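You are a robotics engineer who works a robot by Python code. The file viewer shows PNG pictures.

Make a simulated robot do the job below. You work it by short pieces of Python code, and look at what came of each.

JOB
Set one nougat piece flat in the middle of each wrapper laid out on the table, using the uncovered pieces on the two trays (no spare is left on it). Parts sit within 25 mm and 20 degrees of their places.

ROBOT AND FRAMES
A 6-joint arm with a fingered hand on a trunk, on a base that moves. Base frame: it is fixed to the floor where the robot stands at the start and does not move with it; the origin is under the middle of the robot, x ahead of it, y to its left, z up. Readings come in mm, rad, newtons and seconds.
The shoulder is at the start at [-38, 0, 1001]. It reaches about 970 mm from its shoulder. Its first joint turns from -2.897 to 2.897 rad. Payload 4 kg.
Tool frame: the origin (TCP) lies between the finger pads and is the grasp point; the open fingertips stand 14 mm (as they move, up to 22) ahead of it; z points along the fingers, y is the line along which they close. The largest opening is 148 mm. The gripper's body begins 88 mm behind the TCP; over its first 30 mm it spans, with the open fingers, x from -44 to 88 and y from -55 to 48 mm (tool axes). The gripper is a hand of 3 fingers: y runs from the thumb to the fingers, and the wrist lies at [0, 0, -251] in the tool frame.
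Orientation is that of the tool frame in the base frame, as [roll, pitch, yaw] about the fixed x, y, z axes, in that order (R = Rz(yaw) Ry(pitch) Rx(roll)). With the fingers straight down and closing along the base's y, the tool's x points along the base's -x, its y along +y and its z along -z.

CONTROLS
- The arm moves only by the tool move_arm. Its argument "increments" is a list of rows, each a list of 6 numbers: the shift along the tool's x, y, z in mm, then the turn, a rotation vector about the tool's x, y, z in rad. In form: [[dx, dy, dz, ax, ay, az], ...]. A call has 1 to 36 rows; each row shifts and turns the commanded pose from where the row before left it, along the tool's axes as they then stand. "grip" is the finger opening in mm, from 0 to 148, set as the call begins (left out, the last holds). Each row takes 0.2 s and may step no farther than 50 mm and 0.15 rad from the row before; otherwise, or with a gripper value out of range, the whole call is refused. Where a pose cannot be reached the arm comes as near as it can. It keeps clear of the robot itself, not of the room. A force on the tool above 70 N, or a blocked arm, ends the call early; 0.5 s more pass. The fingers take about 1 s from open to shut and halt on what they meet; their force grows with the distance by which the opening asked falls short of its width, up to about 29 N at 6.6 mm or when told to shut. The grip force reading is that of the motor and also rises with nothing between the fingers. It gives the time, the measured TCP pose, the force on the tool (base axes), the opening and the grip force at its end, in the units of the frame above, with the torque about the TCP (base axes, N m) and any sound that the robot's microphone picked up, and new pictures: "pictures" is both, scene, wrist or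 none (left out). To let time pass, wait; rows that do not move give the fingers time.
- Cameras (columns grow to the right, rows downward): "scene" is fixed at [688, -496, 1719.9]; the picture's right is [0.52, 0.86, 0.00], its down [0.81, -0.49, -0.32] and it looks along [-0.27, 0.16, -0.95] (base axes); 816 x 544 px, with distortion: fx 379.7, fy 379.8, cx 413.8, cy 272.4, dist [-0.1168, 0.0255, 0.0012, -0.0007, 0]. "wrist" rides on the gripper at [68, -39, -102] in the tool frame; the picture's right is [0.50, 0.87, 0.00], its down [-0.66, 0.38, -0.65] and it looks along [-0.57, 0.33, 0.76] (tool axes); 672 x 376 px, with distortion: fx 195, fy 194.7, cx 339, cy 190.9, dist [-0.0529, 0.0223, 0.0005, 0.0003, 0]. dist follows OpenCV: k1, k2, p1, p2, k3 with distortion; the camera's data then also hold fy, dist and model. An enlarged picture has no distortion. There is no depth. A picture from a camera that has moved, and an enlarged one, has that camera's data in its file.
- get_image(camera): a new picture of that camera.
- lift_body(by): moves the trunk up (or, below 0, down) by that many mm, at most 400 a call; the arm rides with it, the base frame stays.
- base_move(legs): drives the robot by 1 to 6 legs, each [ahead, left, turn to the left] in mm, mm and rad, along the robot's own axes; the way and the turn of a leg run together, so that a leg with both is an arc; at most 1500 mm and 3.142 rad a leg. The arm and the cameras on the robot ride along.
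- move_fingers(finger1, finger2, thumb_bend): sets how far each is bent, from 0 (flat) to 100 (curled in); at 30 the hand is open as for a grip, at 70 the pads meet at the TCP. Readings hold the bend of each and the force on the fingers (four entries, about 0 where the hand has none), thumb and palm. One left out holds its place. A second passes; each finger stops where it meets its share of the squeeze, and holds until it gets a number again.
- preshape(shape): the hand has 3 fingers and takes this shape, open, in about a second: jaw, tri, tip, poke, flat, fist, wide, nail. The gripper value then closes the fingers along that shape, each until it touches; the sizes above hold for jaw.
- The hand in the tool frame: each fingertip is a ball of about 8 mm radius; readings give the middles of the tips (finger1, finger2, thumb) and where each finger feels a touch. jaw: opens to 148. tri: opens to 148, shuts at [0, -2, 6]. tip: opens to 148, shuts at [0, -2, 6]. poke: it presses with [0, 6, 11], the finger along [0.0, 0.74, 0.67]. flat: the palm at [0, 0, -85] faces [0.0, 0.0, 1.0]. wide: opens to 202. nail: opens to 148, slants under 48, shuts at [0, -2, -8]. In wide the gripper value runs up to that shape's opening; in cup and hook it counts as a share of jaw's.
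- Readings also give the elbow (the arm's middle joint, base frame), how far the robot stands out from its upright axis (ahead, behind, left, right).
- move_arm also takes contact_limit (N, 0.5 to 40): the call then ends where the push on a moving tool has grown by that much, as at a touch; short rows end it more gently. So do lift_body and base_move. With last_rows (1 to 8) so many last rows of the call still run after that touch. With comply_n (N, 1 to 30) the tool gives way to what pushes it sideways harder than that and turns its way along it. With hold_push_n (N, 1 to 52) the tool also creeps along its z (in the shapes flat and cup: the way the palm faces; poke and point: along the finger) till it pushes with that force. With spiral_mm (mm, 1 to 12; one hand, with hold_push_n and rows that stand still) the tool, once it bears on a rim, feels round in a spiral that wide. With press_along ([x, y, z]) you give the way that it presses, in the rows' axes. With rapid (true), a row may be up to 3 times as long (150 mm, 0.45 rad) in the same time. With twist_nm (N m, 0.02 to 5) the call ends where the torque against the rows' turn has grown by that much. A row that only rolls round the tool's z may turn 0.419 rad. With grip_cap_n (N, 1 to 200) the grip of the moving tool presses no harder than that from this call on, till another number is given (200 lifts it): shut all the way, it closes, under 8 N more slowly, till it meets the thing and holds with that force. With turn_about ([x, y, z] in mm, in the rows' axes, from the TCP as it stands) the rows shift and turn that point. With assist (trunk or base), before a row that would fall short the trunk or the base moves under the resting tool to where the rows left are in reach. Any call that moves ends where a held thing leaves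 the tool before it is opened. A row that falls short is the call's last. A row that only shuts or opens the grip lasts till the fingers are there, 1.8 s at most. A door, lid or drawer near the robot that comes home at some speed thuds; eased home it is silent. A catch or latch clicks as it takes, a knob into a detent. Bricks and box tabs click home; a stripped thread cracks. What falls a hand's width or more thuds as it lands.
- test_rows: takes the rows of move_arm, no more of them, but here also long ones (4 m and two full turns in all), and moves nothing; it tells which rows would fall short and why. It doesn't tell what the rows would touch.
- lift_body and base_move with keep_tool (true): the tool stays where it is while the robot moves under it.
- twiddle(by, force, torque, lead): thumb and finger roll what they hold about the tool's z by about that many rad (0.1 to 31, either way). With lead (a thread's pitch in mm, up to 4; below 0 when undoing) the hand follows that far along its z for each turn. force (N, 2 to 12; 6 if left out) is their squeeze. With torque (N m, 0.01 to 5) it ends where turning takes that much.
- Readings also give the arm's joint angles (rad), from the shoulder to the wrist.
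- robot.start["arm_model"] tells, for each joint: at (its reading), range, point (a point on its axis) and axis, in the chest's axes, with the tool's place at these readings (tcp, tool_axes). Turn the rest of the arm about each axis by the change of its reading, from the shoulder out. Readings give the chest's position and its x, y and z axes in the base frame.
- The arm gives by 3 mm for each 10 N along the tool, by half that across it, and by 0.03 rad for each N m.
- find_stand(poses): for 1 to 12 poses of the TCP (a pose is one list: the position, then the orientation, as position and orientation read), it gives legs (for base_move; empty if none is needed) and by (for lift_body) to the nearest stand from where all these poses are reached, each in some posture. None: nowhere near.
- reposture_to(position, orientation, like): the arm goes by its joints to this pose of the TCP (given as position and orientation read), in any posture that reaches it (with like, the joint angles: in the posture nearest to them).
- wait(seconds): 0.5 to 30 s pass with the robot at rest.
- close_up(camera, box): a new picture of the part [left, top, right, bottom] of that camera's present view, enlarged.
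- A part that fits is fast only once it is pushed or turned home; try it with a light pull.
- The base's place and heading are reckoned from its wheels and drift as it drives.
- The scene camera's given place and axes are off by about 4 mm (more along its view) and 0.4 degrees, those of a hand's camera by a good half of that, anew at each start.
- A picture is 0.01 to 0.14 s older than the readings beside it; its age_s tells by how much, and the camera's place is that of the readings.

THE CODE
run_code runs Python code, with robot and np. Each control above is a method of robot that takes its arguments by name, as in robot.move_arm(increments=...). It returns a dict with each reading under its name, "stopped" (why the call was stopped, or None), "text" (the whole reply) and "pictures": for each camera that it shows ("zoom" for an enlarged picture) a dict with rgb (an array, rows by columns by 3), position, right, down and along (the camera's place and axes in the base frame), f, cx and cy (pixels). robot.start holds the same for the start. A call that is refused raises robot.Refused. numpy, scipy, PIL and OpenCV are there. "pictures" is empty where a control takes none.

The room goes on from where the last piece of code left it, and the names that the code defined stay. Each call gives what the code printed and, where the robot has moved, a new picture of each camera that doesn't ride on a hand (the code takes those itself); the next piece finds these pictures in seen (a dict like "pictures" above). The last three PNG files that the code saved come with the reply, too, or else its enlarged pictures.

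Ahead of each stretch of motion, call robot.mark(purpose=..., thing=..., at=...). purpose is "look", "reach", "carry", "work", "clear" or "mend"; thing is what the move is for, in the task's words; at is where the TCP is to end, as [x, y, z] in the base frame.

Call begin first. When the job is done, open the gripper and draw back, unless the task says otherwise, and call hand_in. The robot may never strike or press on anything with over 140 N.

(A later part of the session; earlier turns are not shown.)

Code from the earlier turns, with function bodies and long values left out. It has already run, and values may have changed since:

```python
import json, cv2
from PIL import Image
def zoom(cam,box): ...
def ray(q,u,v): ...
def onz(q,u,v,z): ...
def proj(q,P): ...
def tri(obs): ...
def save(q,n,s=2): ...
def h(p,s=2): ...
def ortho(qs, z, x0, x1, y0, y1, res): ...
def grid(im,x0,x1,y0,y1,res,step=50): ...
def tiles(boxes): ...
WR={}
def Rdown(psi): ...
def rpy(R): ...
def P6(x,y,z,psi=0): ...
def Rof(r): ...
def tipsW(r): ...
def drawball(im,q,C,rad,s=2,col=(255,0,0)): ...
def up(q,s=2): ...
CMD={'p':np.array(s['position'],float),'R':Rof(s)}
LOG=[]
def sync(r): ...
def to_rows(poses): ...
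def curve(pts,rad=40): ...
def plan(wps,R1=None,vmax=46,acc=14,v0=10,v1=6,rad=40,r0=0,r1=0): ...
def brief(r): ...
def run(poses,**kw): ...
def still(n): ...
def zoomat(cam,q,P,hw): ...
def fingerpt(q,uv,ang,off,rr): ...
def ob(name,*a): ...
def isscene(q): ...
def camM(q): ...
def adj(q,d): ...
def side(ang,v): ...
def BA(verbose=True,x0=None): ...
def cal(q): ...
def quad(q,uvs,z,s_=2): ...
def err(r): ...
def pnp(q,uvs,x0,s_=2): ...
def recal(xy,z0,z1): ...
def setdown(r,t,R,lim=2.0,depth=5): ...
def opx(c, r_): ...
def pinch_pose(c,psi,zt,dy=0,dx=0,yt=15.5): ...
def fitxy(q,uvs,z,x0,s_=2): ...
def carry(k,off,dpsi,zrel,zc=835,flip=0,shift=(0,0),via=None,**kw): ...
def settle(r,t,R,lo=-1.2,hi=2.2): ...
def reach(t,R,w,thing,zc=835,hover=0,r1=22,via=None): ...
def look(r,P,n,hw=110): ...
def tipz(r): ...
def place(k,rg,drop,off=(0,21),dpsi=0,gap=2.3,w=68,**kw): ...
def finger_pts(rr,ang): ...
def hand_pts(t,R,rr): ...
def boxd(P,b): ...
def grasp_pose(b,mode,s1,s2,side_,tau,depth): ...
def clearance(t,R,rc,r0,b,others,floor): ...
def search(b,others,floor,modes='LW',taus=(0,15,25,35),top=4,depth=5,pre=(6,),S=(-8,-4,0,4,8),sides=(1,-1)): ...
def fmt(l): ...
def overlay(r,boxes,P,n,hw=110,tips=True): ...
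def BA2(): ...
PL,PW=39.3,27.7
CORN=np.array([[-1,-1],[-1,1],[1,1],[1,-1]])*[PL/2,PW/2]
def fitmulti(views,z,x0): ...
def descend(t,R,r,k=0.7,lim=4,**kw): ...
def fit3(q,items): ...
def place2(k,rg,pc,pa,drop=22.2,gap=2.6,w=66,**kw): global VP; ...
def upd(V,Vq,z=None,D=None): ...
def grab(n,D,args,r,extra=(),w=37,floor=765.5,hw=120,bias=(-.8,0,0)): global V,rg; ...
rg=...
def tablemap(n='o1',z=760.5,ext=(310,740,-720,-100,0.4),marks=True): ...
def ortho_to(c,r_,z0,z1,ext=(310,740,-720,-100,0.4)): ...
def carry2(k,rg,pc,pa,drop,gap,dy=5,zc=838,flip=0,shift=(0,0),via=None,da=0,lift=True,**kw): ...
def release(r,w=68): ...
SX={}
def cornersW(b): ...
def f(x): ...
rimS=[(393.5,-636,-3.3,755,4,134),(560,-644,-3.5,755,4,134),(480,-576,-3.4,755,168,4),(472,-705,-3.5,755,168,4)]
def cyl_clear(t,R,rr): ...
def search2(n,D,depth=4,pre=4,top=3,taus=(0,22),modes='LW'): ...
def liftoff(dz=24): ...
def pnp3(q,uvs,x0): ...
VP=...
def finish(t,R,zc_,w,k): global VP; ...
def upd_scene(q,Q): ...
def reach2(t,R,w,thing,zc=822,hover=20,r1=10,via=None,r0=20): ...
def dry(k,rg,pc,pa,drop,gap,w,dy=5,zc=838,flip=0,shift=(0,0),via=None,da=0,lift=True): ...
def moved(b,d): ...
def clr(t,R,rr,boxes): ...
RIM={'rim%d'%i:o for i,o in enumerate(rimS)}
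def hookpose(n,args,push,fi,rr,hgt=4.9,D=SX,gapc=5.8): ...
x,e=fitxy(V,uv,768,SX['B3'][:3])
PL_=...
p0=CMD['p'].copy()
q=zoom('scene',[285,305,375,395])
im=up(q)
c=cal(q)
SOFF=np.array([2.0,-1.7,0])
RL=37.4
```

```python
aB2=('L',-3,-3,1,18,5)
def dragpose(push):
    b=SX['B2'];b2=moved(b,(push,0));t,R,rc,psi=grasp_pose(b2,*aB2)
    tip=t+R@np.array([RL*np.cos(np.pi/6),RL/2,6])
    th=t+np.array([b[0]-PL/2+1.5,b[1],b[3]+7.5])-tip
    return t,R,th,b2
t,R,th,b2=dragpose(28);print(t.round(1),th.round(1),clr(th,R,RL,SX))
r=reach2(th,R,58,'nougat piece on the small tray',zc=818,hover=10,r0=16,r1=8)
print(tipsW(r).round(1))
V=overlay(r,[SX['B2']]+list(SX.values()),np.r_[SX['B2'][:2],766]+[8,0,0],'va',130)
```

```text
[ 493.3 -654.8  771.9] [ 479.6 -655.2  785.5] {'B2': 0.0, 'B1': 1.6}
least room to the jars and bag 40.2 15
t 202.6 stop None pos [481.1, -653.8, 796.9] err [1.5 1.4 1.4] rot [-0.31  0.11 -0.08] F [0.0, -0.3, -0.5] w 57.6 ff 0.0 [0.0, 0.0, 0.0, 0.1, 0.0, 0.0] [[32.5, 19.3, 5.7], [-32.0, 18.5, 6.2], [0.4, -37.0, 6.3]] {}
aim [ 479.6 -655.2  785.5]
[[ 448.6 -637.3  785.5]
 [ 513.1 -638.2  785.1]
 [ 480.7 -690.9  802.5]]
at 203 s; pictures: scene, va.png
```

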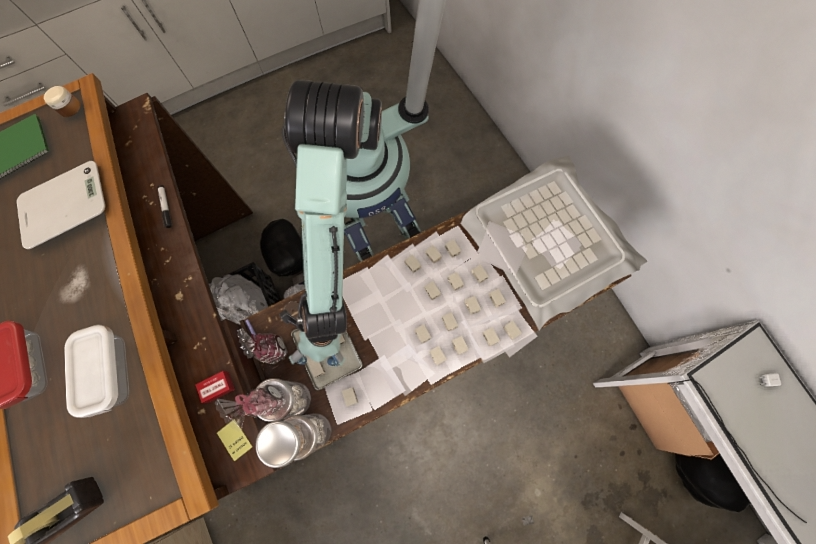

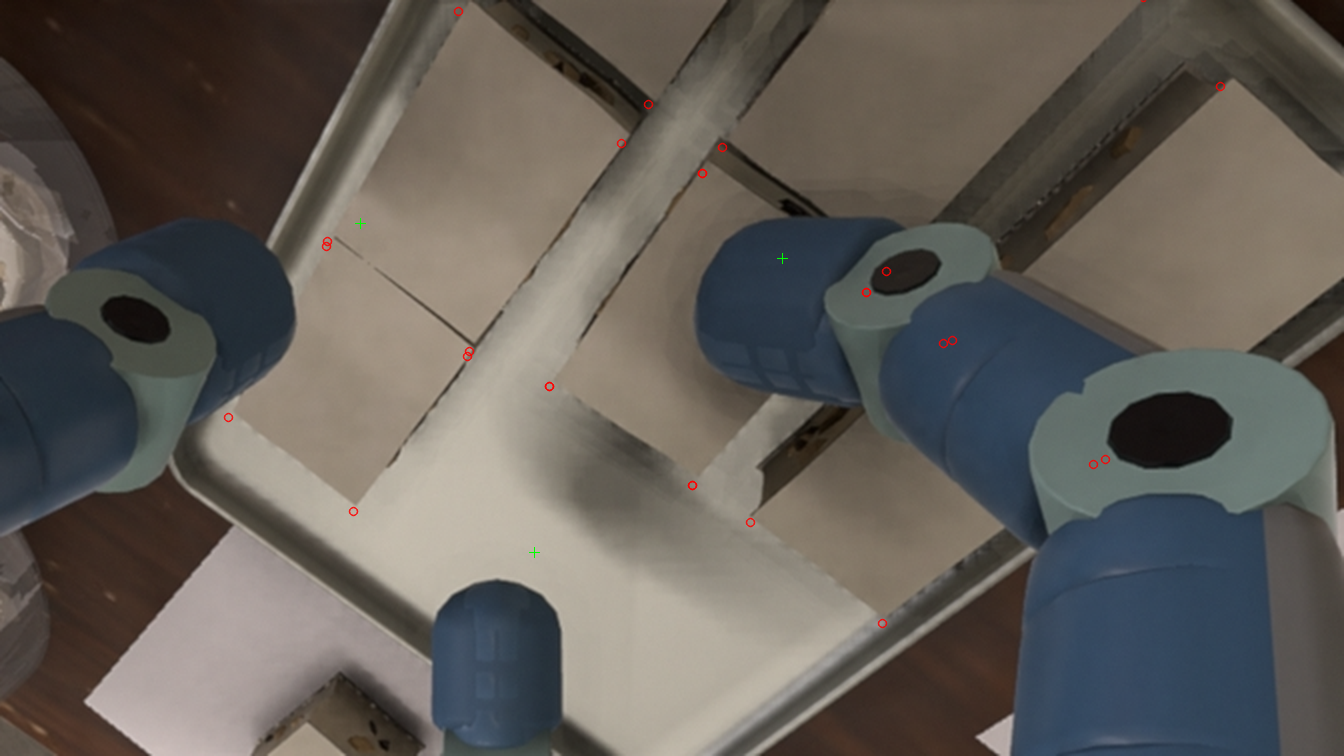

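```python
upd(V,{'B2':[(710,163),None,(697,477),(553,381)]},D=SX)
t,R,th,b2=dragpose(28);th=th+[-.8,0,0];R=CMD['R']
robot.mark(purpose='reach',thing='nougat piece on the small tray',at=[float(v) for v in th])
e=err(r)*.7;tg=th-e
ps=[(np.r_[tg[:2],th[2]-1.2+dz],R) for dz in (7,3.5,1.5,.6,0,-.6,-1.2,-1.8)]
r=run(ps,contact_limit=1.2,pictures='wrist');print(tipsW(r).round(1),r['text'][:300])
V=overlay(r,[SX['B2']]+list(SX.values()),np.r_[SX['B2'][:2],766]+[8,0,0],'va',130)
```

```text
B2 (463.8, -639.4, 0.2, 766.5) 0.4
t 204.4 stop None pos [478.5, -655.3, 784.6] err [2.3 0.9 2.1] rot [-0.31  0.11 -0.31] F [-0.2, 0.7, 0.8] w 57.6 ff 0.1 [0.0, 0.0, 0.0, 0.0, 0.0, 0.0] [[32.5, 19.3, 5.7], [-32.0, 18.5, 6.2], [0.4, -37.0, 6.3]] {}
[[ 446.  -638.7  773.2]
 [ 510.5 -639.8  772.8]
 [ 478.  -692.4  790.2]] clock: 204.4
position: [478.5, -655.3, 784.6]
orientation: [-2.822, -0.002, 3.138]
force: [-0.2, 0.7, 0.8]
torque: [0.02, -0.02, -0.03]
grip_width: 57.6
finger_force: 0.1
shape: jaw
bend: [54.0, 54.0, 54.0]
finger forces: [0.0, 0.0, 0.0, 0.0, 0.0, 0.0]
fingertips: [[32.5, 19.3, 5.7], [-32.0, 18.5, 6
at 204 s; pictures: scene, va.png
```

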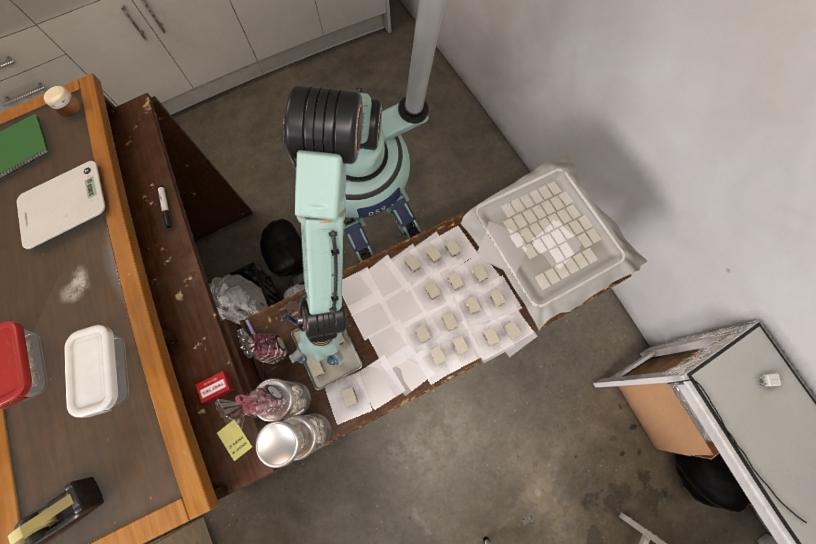

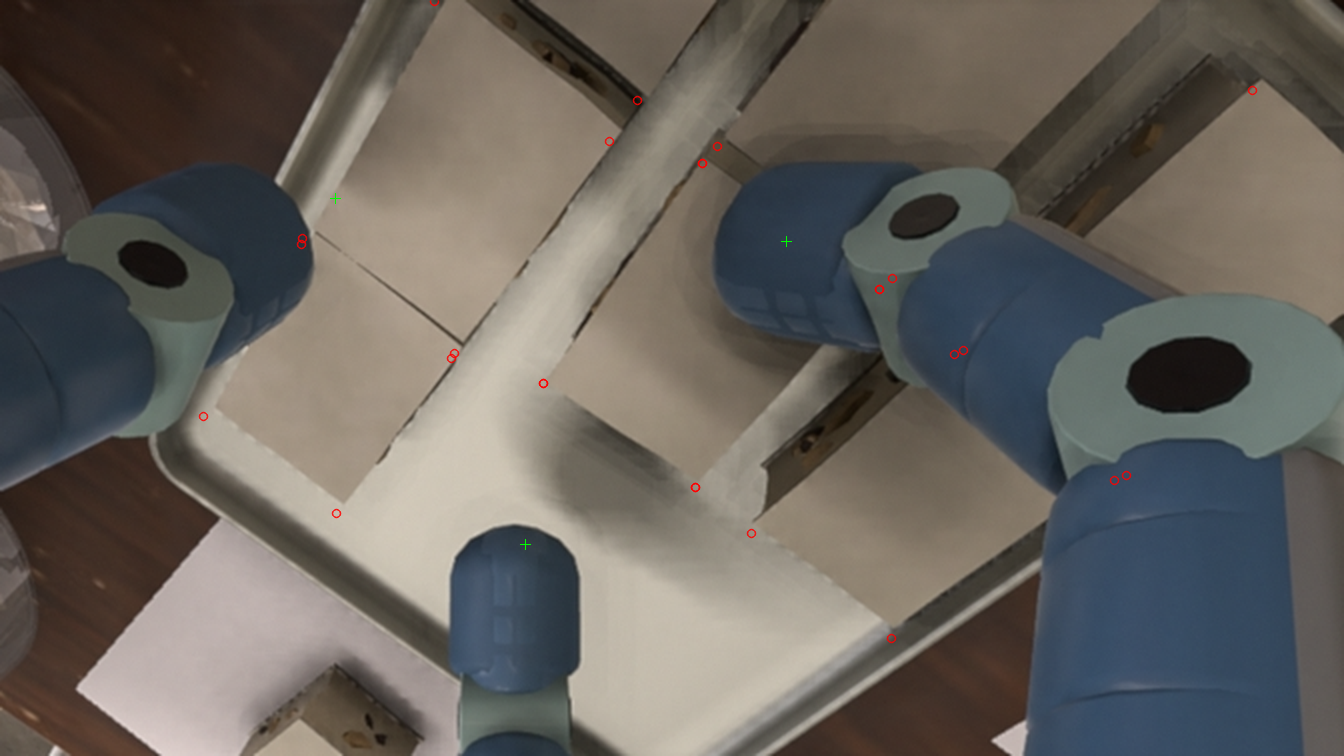

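```python
robot.mark(purpose='work',thing='nougat piece: slide it clear of its neighbours',at=[float(v) for v in th+[28,0,0]])
p0=CMD['p'].copy()
ps=[(p0+[dx,0,0],R) for dx in (0,0,0,2,5,8,10.5)]
r=run(ps,hold_push_n=1.5,pictures='wrist');print(tipsW(r).round(1))
V=overlay(r,[SX['B2']]+list(SX.values()),np.r_[SX['B2'][:2],766]+[8,0,0],'va',130)
```

```text
t 206.3 stop None pos [488.3, -656.4, 782.4] err [ 1.6 -0.2 -0.1] rot [-0.25  0.23 -0.25] F [-0.8, -0.4, 2.6] w 58.1 ff 0.1 [2.3, 0.1, 0.0, 0.0, 0.0, 0.0] [[32.1, 18.4, 5.7], [-32.0, 18.5, 6.2], [0.4, -37.0, 6.3]] {'touch': [[29.9, 20.9, 15.3], None, None]}
[[ 456.2 -640.6  771.4]
 [ 520.3 -640.9  770.6]
 [ 487.8 -693.5  788. ]]
at 206 s; pictures: scene, va.png
```

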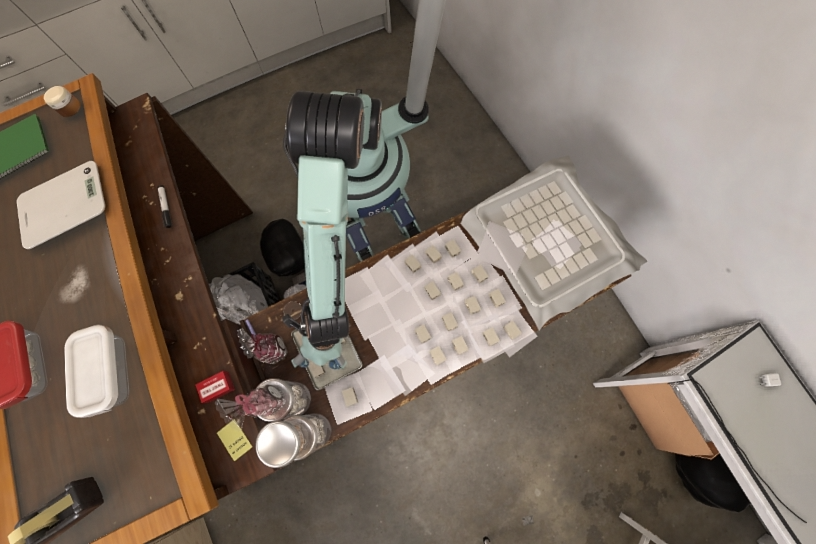

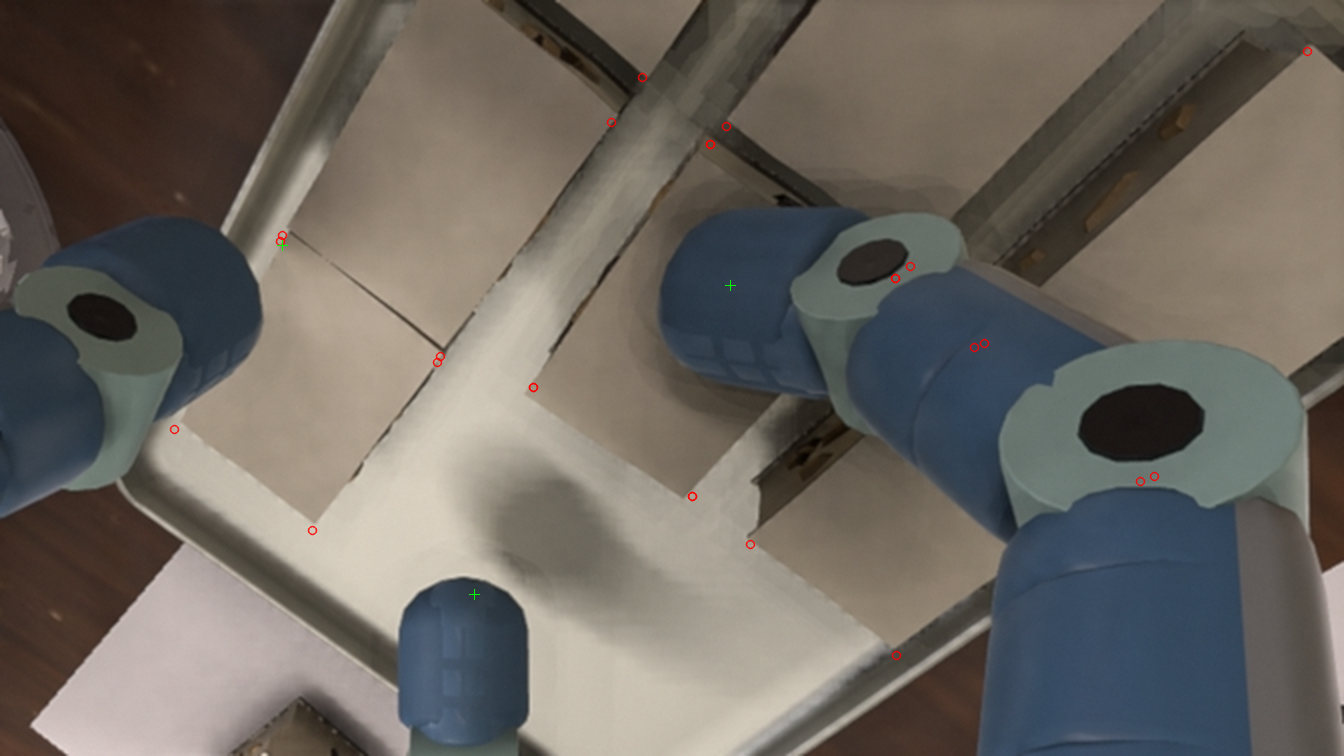

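```python
p0=CMD['p'].copy()
ps=[(p0+[dx,0,0],R) for dx in (2,5,8,10.5,12)]
r=run(ps,hold_push_n=2,pictures='wrist');print(tipsW(r).round(1),r['torque'])
V=overlay(r,[SX['B2']]+list(SX.values()),np.r_[SX['B2'][:2],766]+[18,0,0],'va',130)
```

```text
t 207.6 stop None pos [500.2, -655.7, 783.5] err [1.5 0.5 1. ] rot [-0.31  0.52 -0.25] F [-0.6, 0.1, 2.3] w 57.7 ff 0.1 [3.0, 0.1, 0.0, 0.0, 0.0, 0.0] [[32.1, 18.4, 5.7], [-32.0, 18.5, 6.2], [0.4, -37.0, 6.3]] {'touch': [[29.1, 22.0, 14.5], None, None]}
[[ 468.  -639.9  772.6]
 [ 532.1 -640.2  771.5]
 [ 499.8 -692.8  789.1]] [0.06, 0.1, 0.02]
at 208 s; pictures: scene, va.png
```

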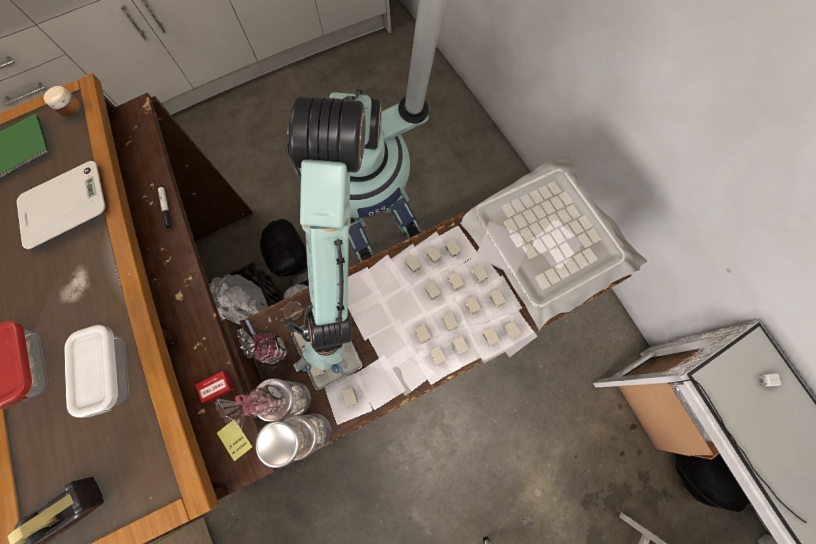

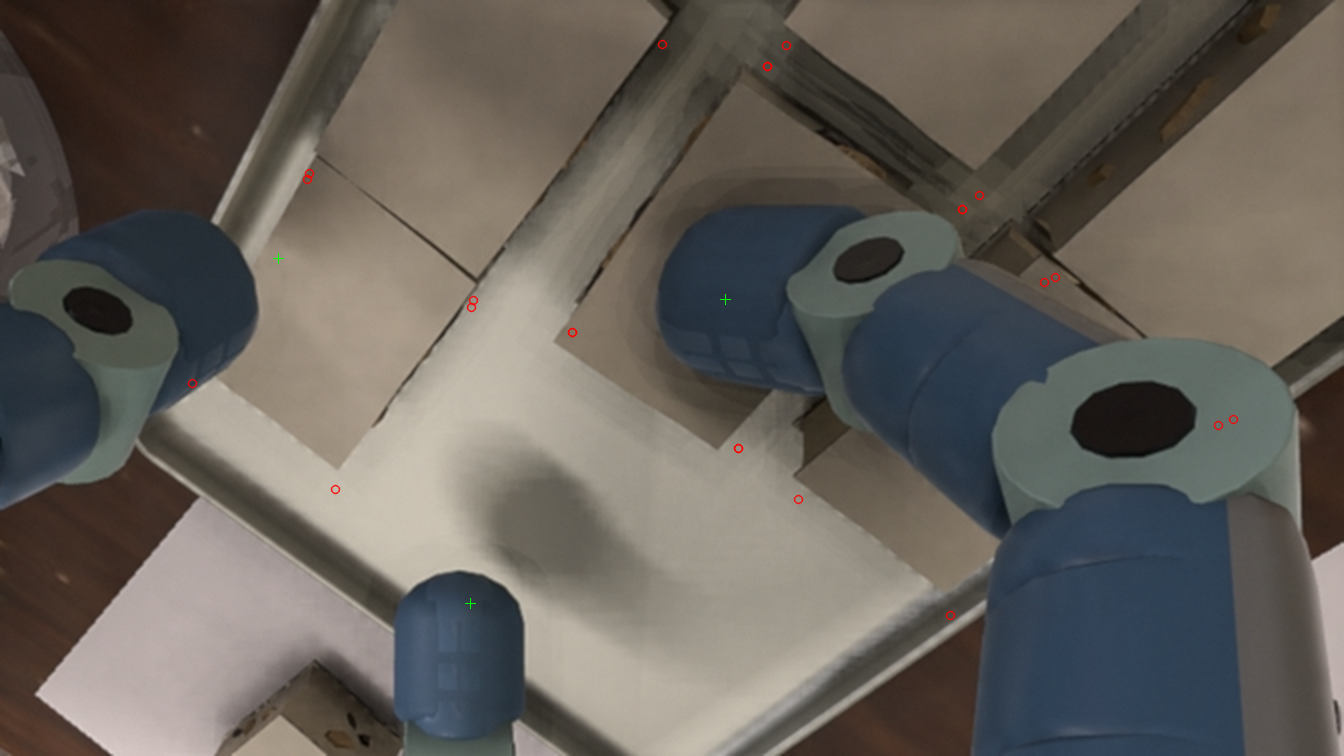

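```python
g=robot.get_image(camera='wrist');r['pictures']=g['pictures']
V=overlay(r,[SX['B2']]+list(SX.values()),np.r_[SX['B2'][:2],766]+[10,0,0],'va',150)
q=zoom('scene',[285,305,375,395]);save(q,'vb')
```

```text
at 208 s; pictures: va.png, vb.png
```

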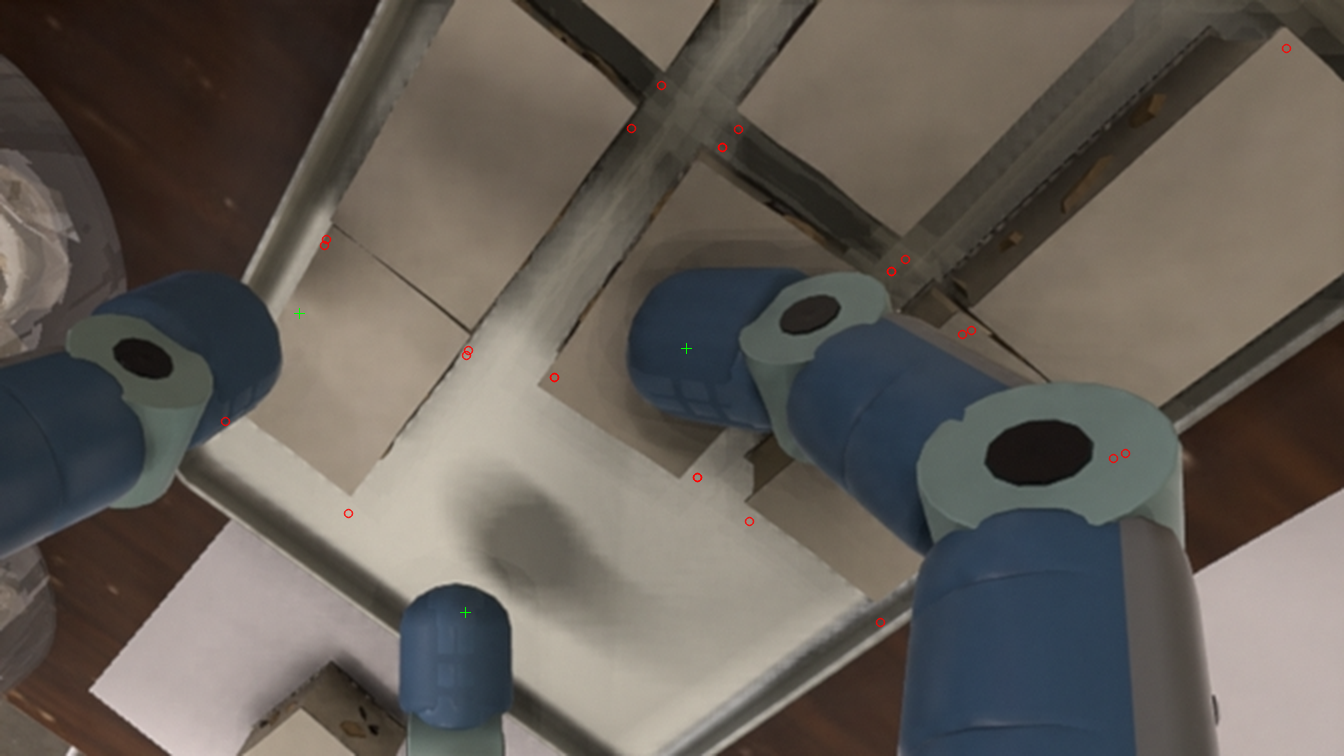

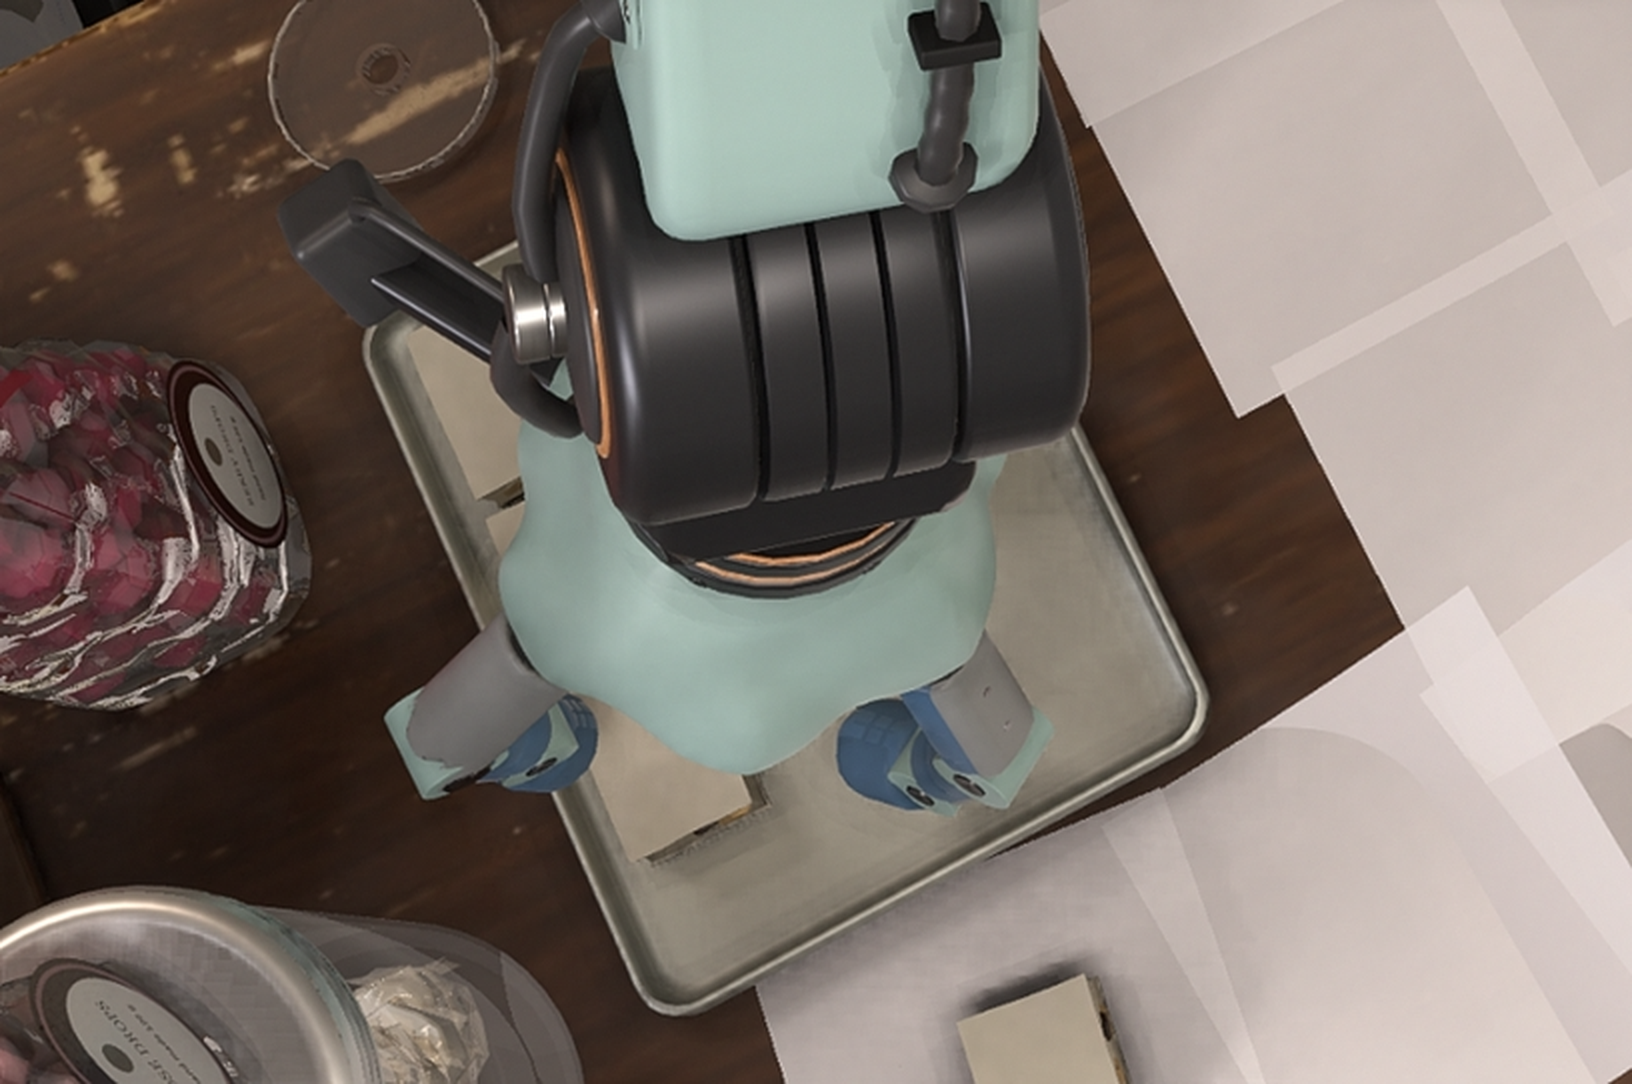

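```python
c=cal(V)
for z in (766.5,765):
    print(z,{nm:onz(c,*h(uv,2),z)[:2].round(1).tolist() for nm,uv in {'B1fl':(737,107),'B1fr':(905,236),'B2nl':(701,148),'B2fl':(538,385),'B2fr':(682,477),'A3fr':(353,494),'C2fl':(748,499),'A23':(473,333),'C1nr':(1285,27)}.items()})
print(tipsW(r).round(1),g['position'] if 'position' in g else None,CMD['p'].round(1))
for rr in LOG[-4:]: print(rr['position'],rr['orientation'],np.round(rr['pictures']['wrist']['position'],1),rr['chest position'],rr['robot x, y, heading'])
```

```text
766.5 {'B1fl': [439.6, -654.8], 'B1fr': [440.0, -627.4], 'B2nl': [445.8, -655.5], 'B2fl': [486.1, -654.4], 'B2fr': [484.8, -627.3], 'A3fr': [524.0, -669.9], 'C2fl': [481.5, -617.1], 'A23': [485.2, -667.4], 'C1nr': [403.6, -612.6]}
765 {'B1fl': [439.7, -654.8], 'B1fr': [440.1, -627.0], 'B2nl': [445.9, -655.4], 'B2fl': [486.7, -654.3], 'B2fr': [485.5, -626.9], 'A3fr': [525.1, -670.0], 'C2fl': [482.1, -616.6], 'A23': [485.9, -667.5], 'C1nr': [403.3, -612.0]}
[[ 468.  -639.9  772.6]
 [ 532.1 -640.2  771.5]
 [ 499.8 -692.8  789.1]] None [ 498.7 -656.2  782.5]
[481.1, -653.8, 796.9] [-2.822, -0.002, 3.142] [ 414.2 -659.5  905.7] [63.6, -311.4, 1007.0] [130.9, -309.0, 0.002]
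[478.5, -655.3, 784.6] [-2.822, -0.002, 3.138] [ 409.8 -660.9  892.6] [63.6, -311.3, 1007.0] [130.9, -309.0, 0.002]
[488.3, -656.4, 782.4] [-2.823, -0.004, 3.139] [ 421.3 -661.7  892.1] [63.5, -311.3, 1007.0] [130.9, -309.0, 0.002]
[500.2, -655.7, 783.5] [-2.822, -0.009, 3.139] [ 431.5 -662.3  891.2] [63.5, -311.3, 1007.0] [130.9, -309.0, 0.002]
at 208 s; pictures: none, as the robot has not moved
```

```python
p0=CMD['p'].copy();dx=442.5-468.0-.6
robot.mark(purpose='mend',thing='nougat piece: catch its edge after the fingertip slipped',at=[float(v) for v in p0+[dx,0,0]])
ps=[(p0+d,R) for d in ([0,0,4],[dx*.3,0,5.5],[dx*.75,0,5.5],[dx,0,4],[dx,0,1.2],[dx,0,-.3])]
r=run(ps,pictures='wrist');print(tipsW(r).round(1),r['torque'])
V=overlay(r,[SX['B2']]+list(SX.values()),np.r_[SX['B2'][:2],766]+[0,0,0],'va',130)
```

```text
t 209.2 stop None pos [473.3, -657.3, 782.4] err [ 0.7 -1.1  0.2] rot [-0.37  0.29 -0.25] F [0.4, -0.8, -0.3] w 57.8 ff 0.0 [0.0, 0.0, 0.0, 0.1, 0.0, 0.1] [[32.4, 18.9, 5.0], [-32.0, 18.5, 6.2], [0.4, -37.0, 6.3]] {}
[[ 440.9 -640.9  771.9]
 [ 505.3 -641.8  770.5]
 [ 472.8 -694.4  788.1]] [0.0, -0.02, 0.01]
at 209 s; pictures: scene, va.png
```

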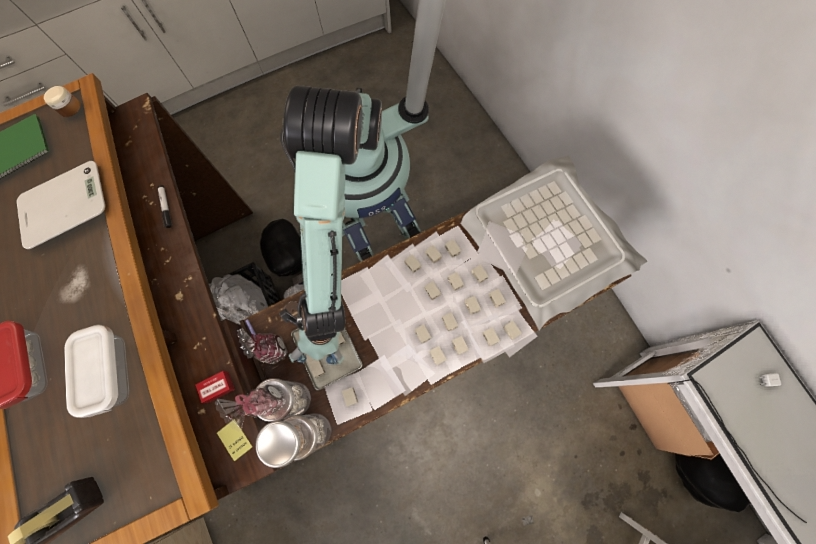

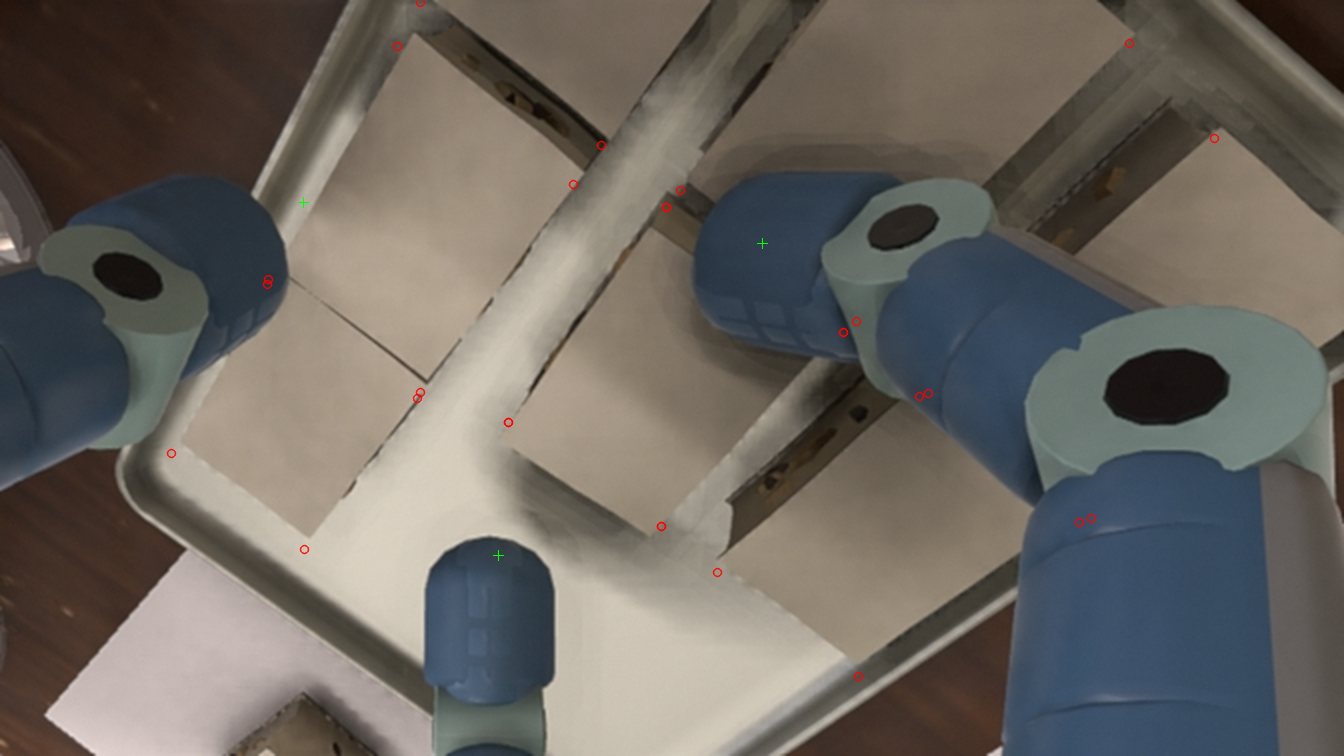

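```python
p0=CMD['p'].copy()
robot.mark(purpose='work',thing='nougat piece: slide it clear of its neighbours',at=[float(v) for v in p0+[26,1,0]])
ps=[(p0+[dx,dx*.04,-dz],R) for dx,dz in ((.5,.8),(1,1.5),(2.5,1.9),(5,2.1),(8,2.2),(11,2.3))]
r=run(ps,contact_limit=8,pictures='wrist');print(tipsW(r).round(1),r['torque'])
V=overlay(r,[SX['B2']]+list(SX.values()),np.r_[SX['B2'][:2],766]+[8,0,0],'va',130)
```

```text
t 210.8 stop None pos [486.8, -655.6, 779.5] err [ 3.2  0.1 -0.4] rot [-0.37  0.34 -0.25] F [0.3, 0.0, 0.3] w 57.7 ff 0.1 [0.8, 0.0, 0.1, 0.0, 0.0, 0.0] [[31.1, 17.9, 5.6], [-32.0, 18.5, 6.2], [0.4, -37.0, 6.3]] {'touch': [[28.7, 20.1, 12.7], None, None]}
[[ 455.7 -640.3  768.7]
 [ 518.8 -640.1  767.6]
 [ 486.3 -692.7  785.2]] [0.01, 0.0, 0.0]
at 211 s; pictures: scene, va.png
```

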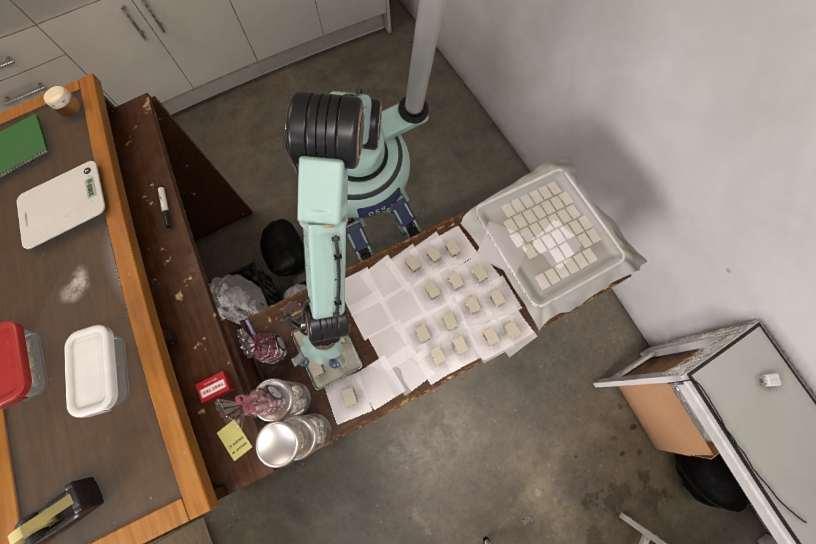

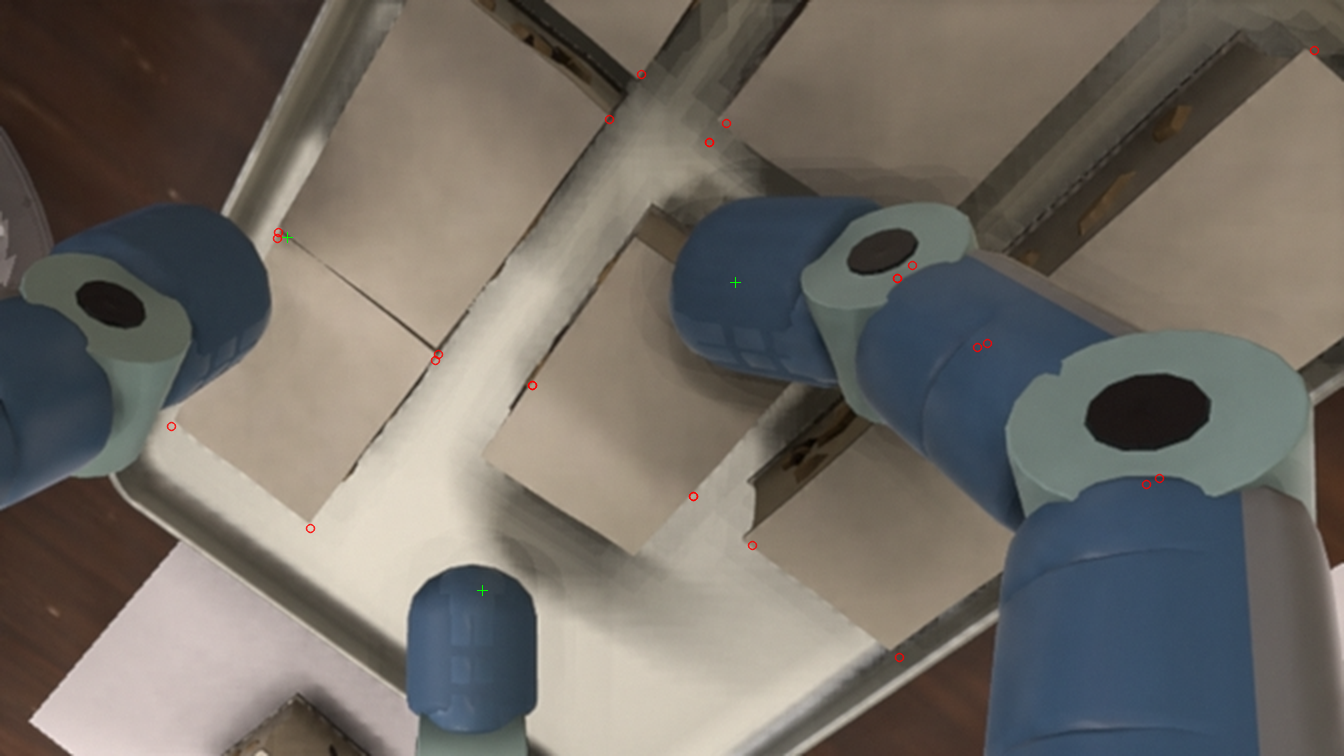

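```python
upd(V,{'B2':[(637,234),None,(632,555),(482,455)]},D=SX)
p0=CMD['p'].copy()
ps=[(p0+[dx,dx*.05,0],R) for dx in (4,9,12.5,13.5)]
r=run(ps,pictures='wrist');print(tipsW(r).round(1),r['torque'])
V=overlay(r,[moved(SX['B2'],(13.5,0))]+[v for k,v in SX.items() if k!='B2'],np.r_[SX['B2'][:2],766]+[10,0,0],'va',130)
```

```text
B2 (477.7, -639.8, 0.5, 766.5) 0.4
t 212.1 stop None pos [498.3, -655.7, 781.0] err [ 1.2 -0.6  1.1] rot [-0.37  0.29 -0.25] F [-0.5, -0.3, 0.6] w 57.6 ff 0.2 [0.3, 0.0, 0.0, 0.1, 0.0, 0.0] [[31.1, 17.9, 5.6], [-32.0, 18.5, 6.2], [0.4, -37.0, 6.3]] {'touch': [[29.2, 21.4, 13.5], None, None]}
[[ 467.2 -640.4  770.2]
 [ 530.3 -640.2  769.1]
 [ 497.8 -692.8  786.7]] [-0.01, 0.0, -0.03]
at 212 s; pictures: scene, va.png
```

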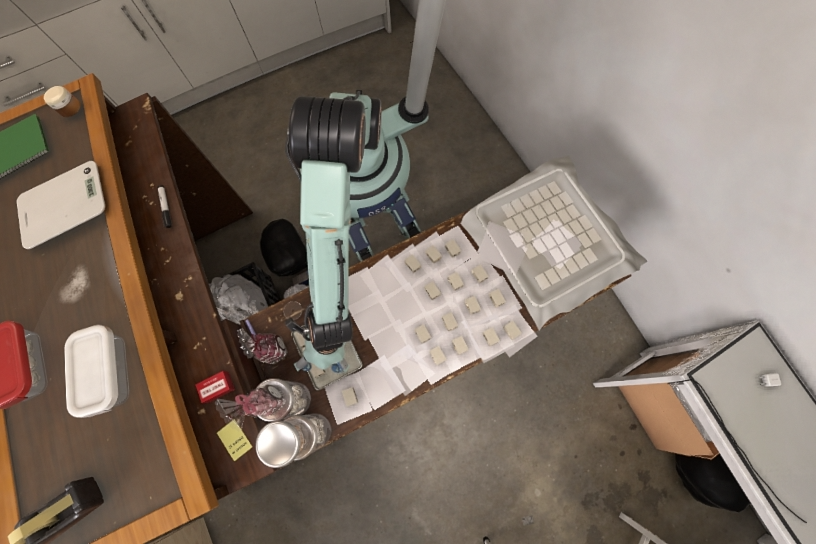

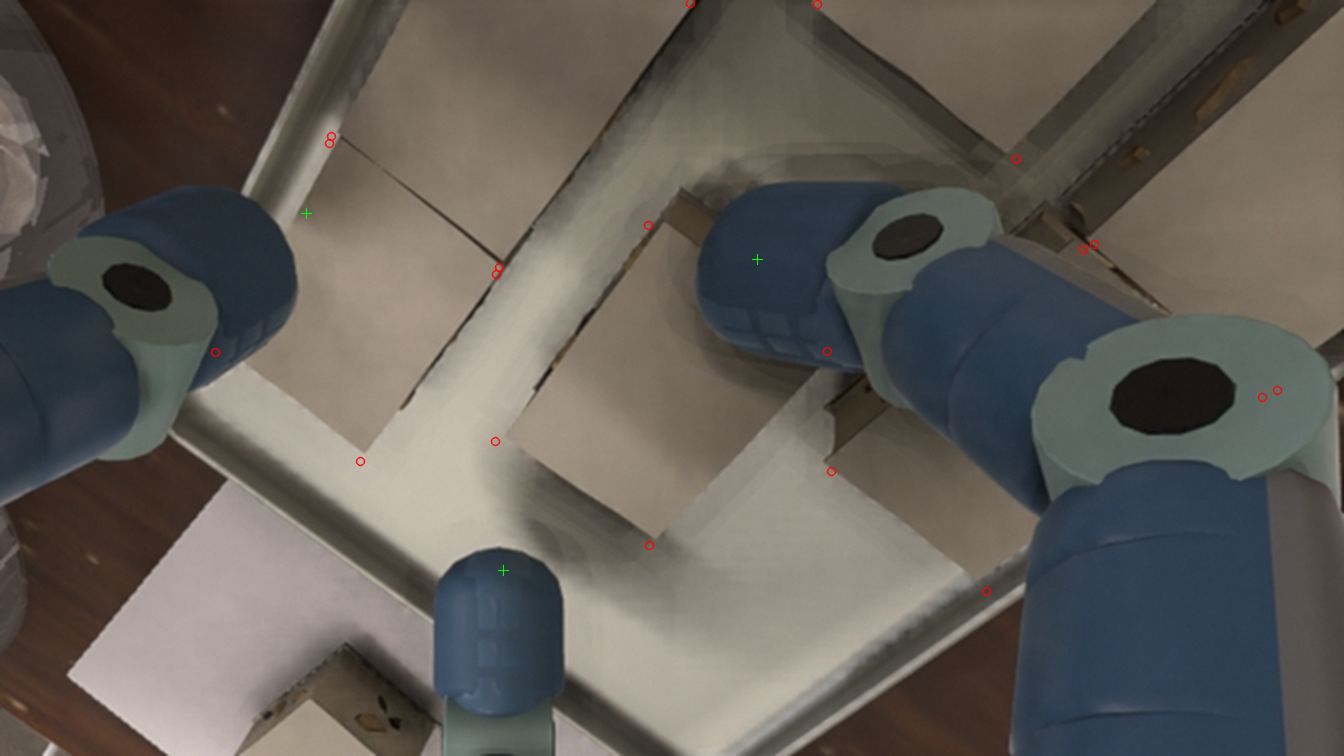

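```python
upd(V,{'B2':[(662,218),None,(655,541),(505,437)]},D=SX)
aB2=('L',-3,-3,1,18,5.5)
t,R2,rc,psi=grasp_pose(SX['B2'],*aB2);print(t.round(1),psi,clr(t,R2,RL,{**SX,**RIM}),clr(t,R2,rc,{**SX,**RIM}))
robot.mark(purpose='reach',thing='nougat piece on the small tray',at=[float(v) for v in t])
r=grab('B2',SX,aB2,r,rimS,w=34,floor=749,bias=(0,0,0),hw=130)
```

```text
B2 (489.8, -639.1, -0.1, 766.5) 0.3
[ 489.8 -654.6  771.4] -0.0999999999999139 {'B2': 5.0, 'A2': 3.6, 'A3': 3.2, 'B1': -0.1} {'B2': -1.3, 'A2': 1.4, 'A3': 1.0, 'B1': 2.9}
[ 489.8 -654.6  771.4] 30.2 -0.1 clear 0.9
t 213.1 stop None pos [490.7, -653.6, 773.5] err [1.8 0.6 2.9] rot [-0.37  0.29 -0.05] F [-0.1, -0.1, -0.7] w 57.6 ff 0.0 [0.0, 0.0, 0.0, 0.0, 0.0, 0.1] [[31.1, 17.9, 5.6], [-32.0, 18.5, 6.2], [0.4, -37.0, 6.3]] {}
off aim [0.9 1.  2.1]
t 218.3 stop None pos [490.6, -653.5, 773.4] err [1.7 0.7 2.8] rot [-0.37  0.29 -0.05] F [-0.2, -0.2, 0.5] w 39.4 ff 10.4 [8.2, 8.2, 0.1, 0.1, 0.0, 0.1] [[24.5, 9.6, 5.1], [-25.5, 9.7, 5.0], [0.2, -17.9, 2.0]] {'touch': [[20.0, 10.0, 4.8], [-20.6, 10.9, 4.6], None]}
at 218 s; pictures: scene, va.png, vb.png
```

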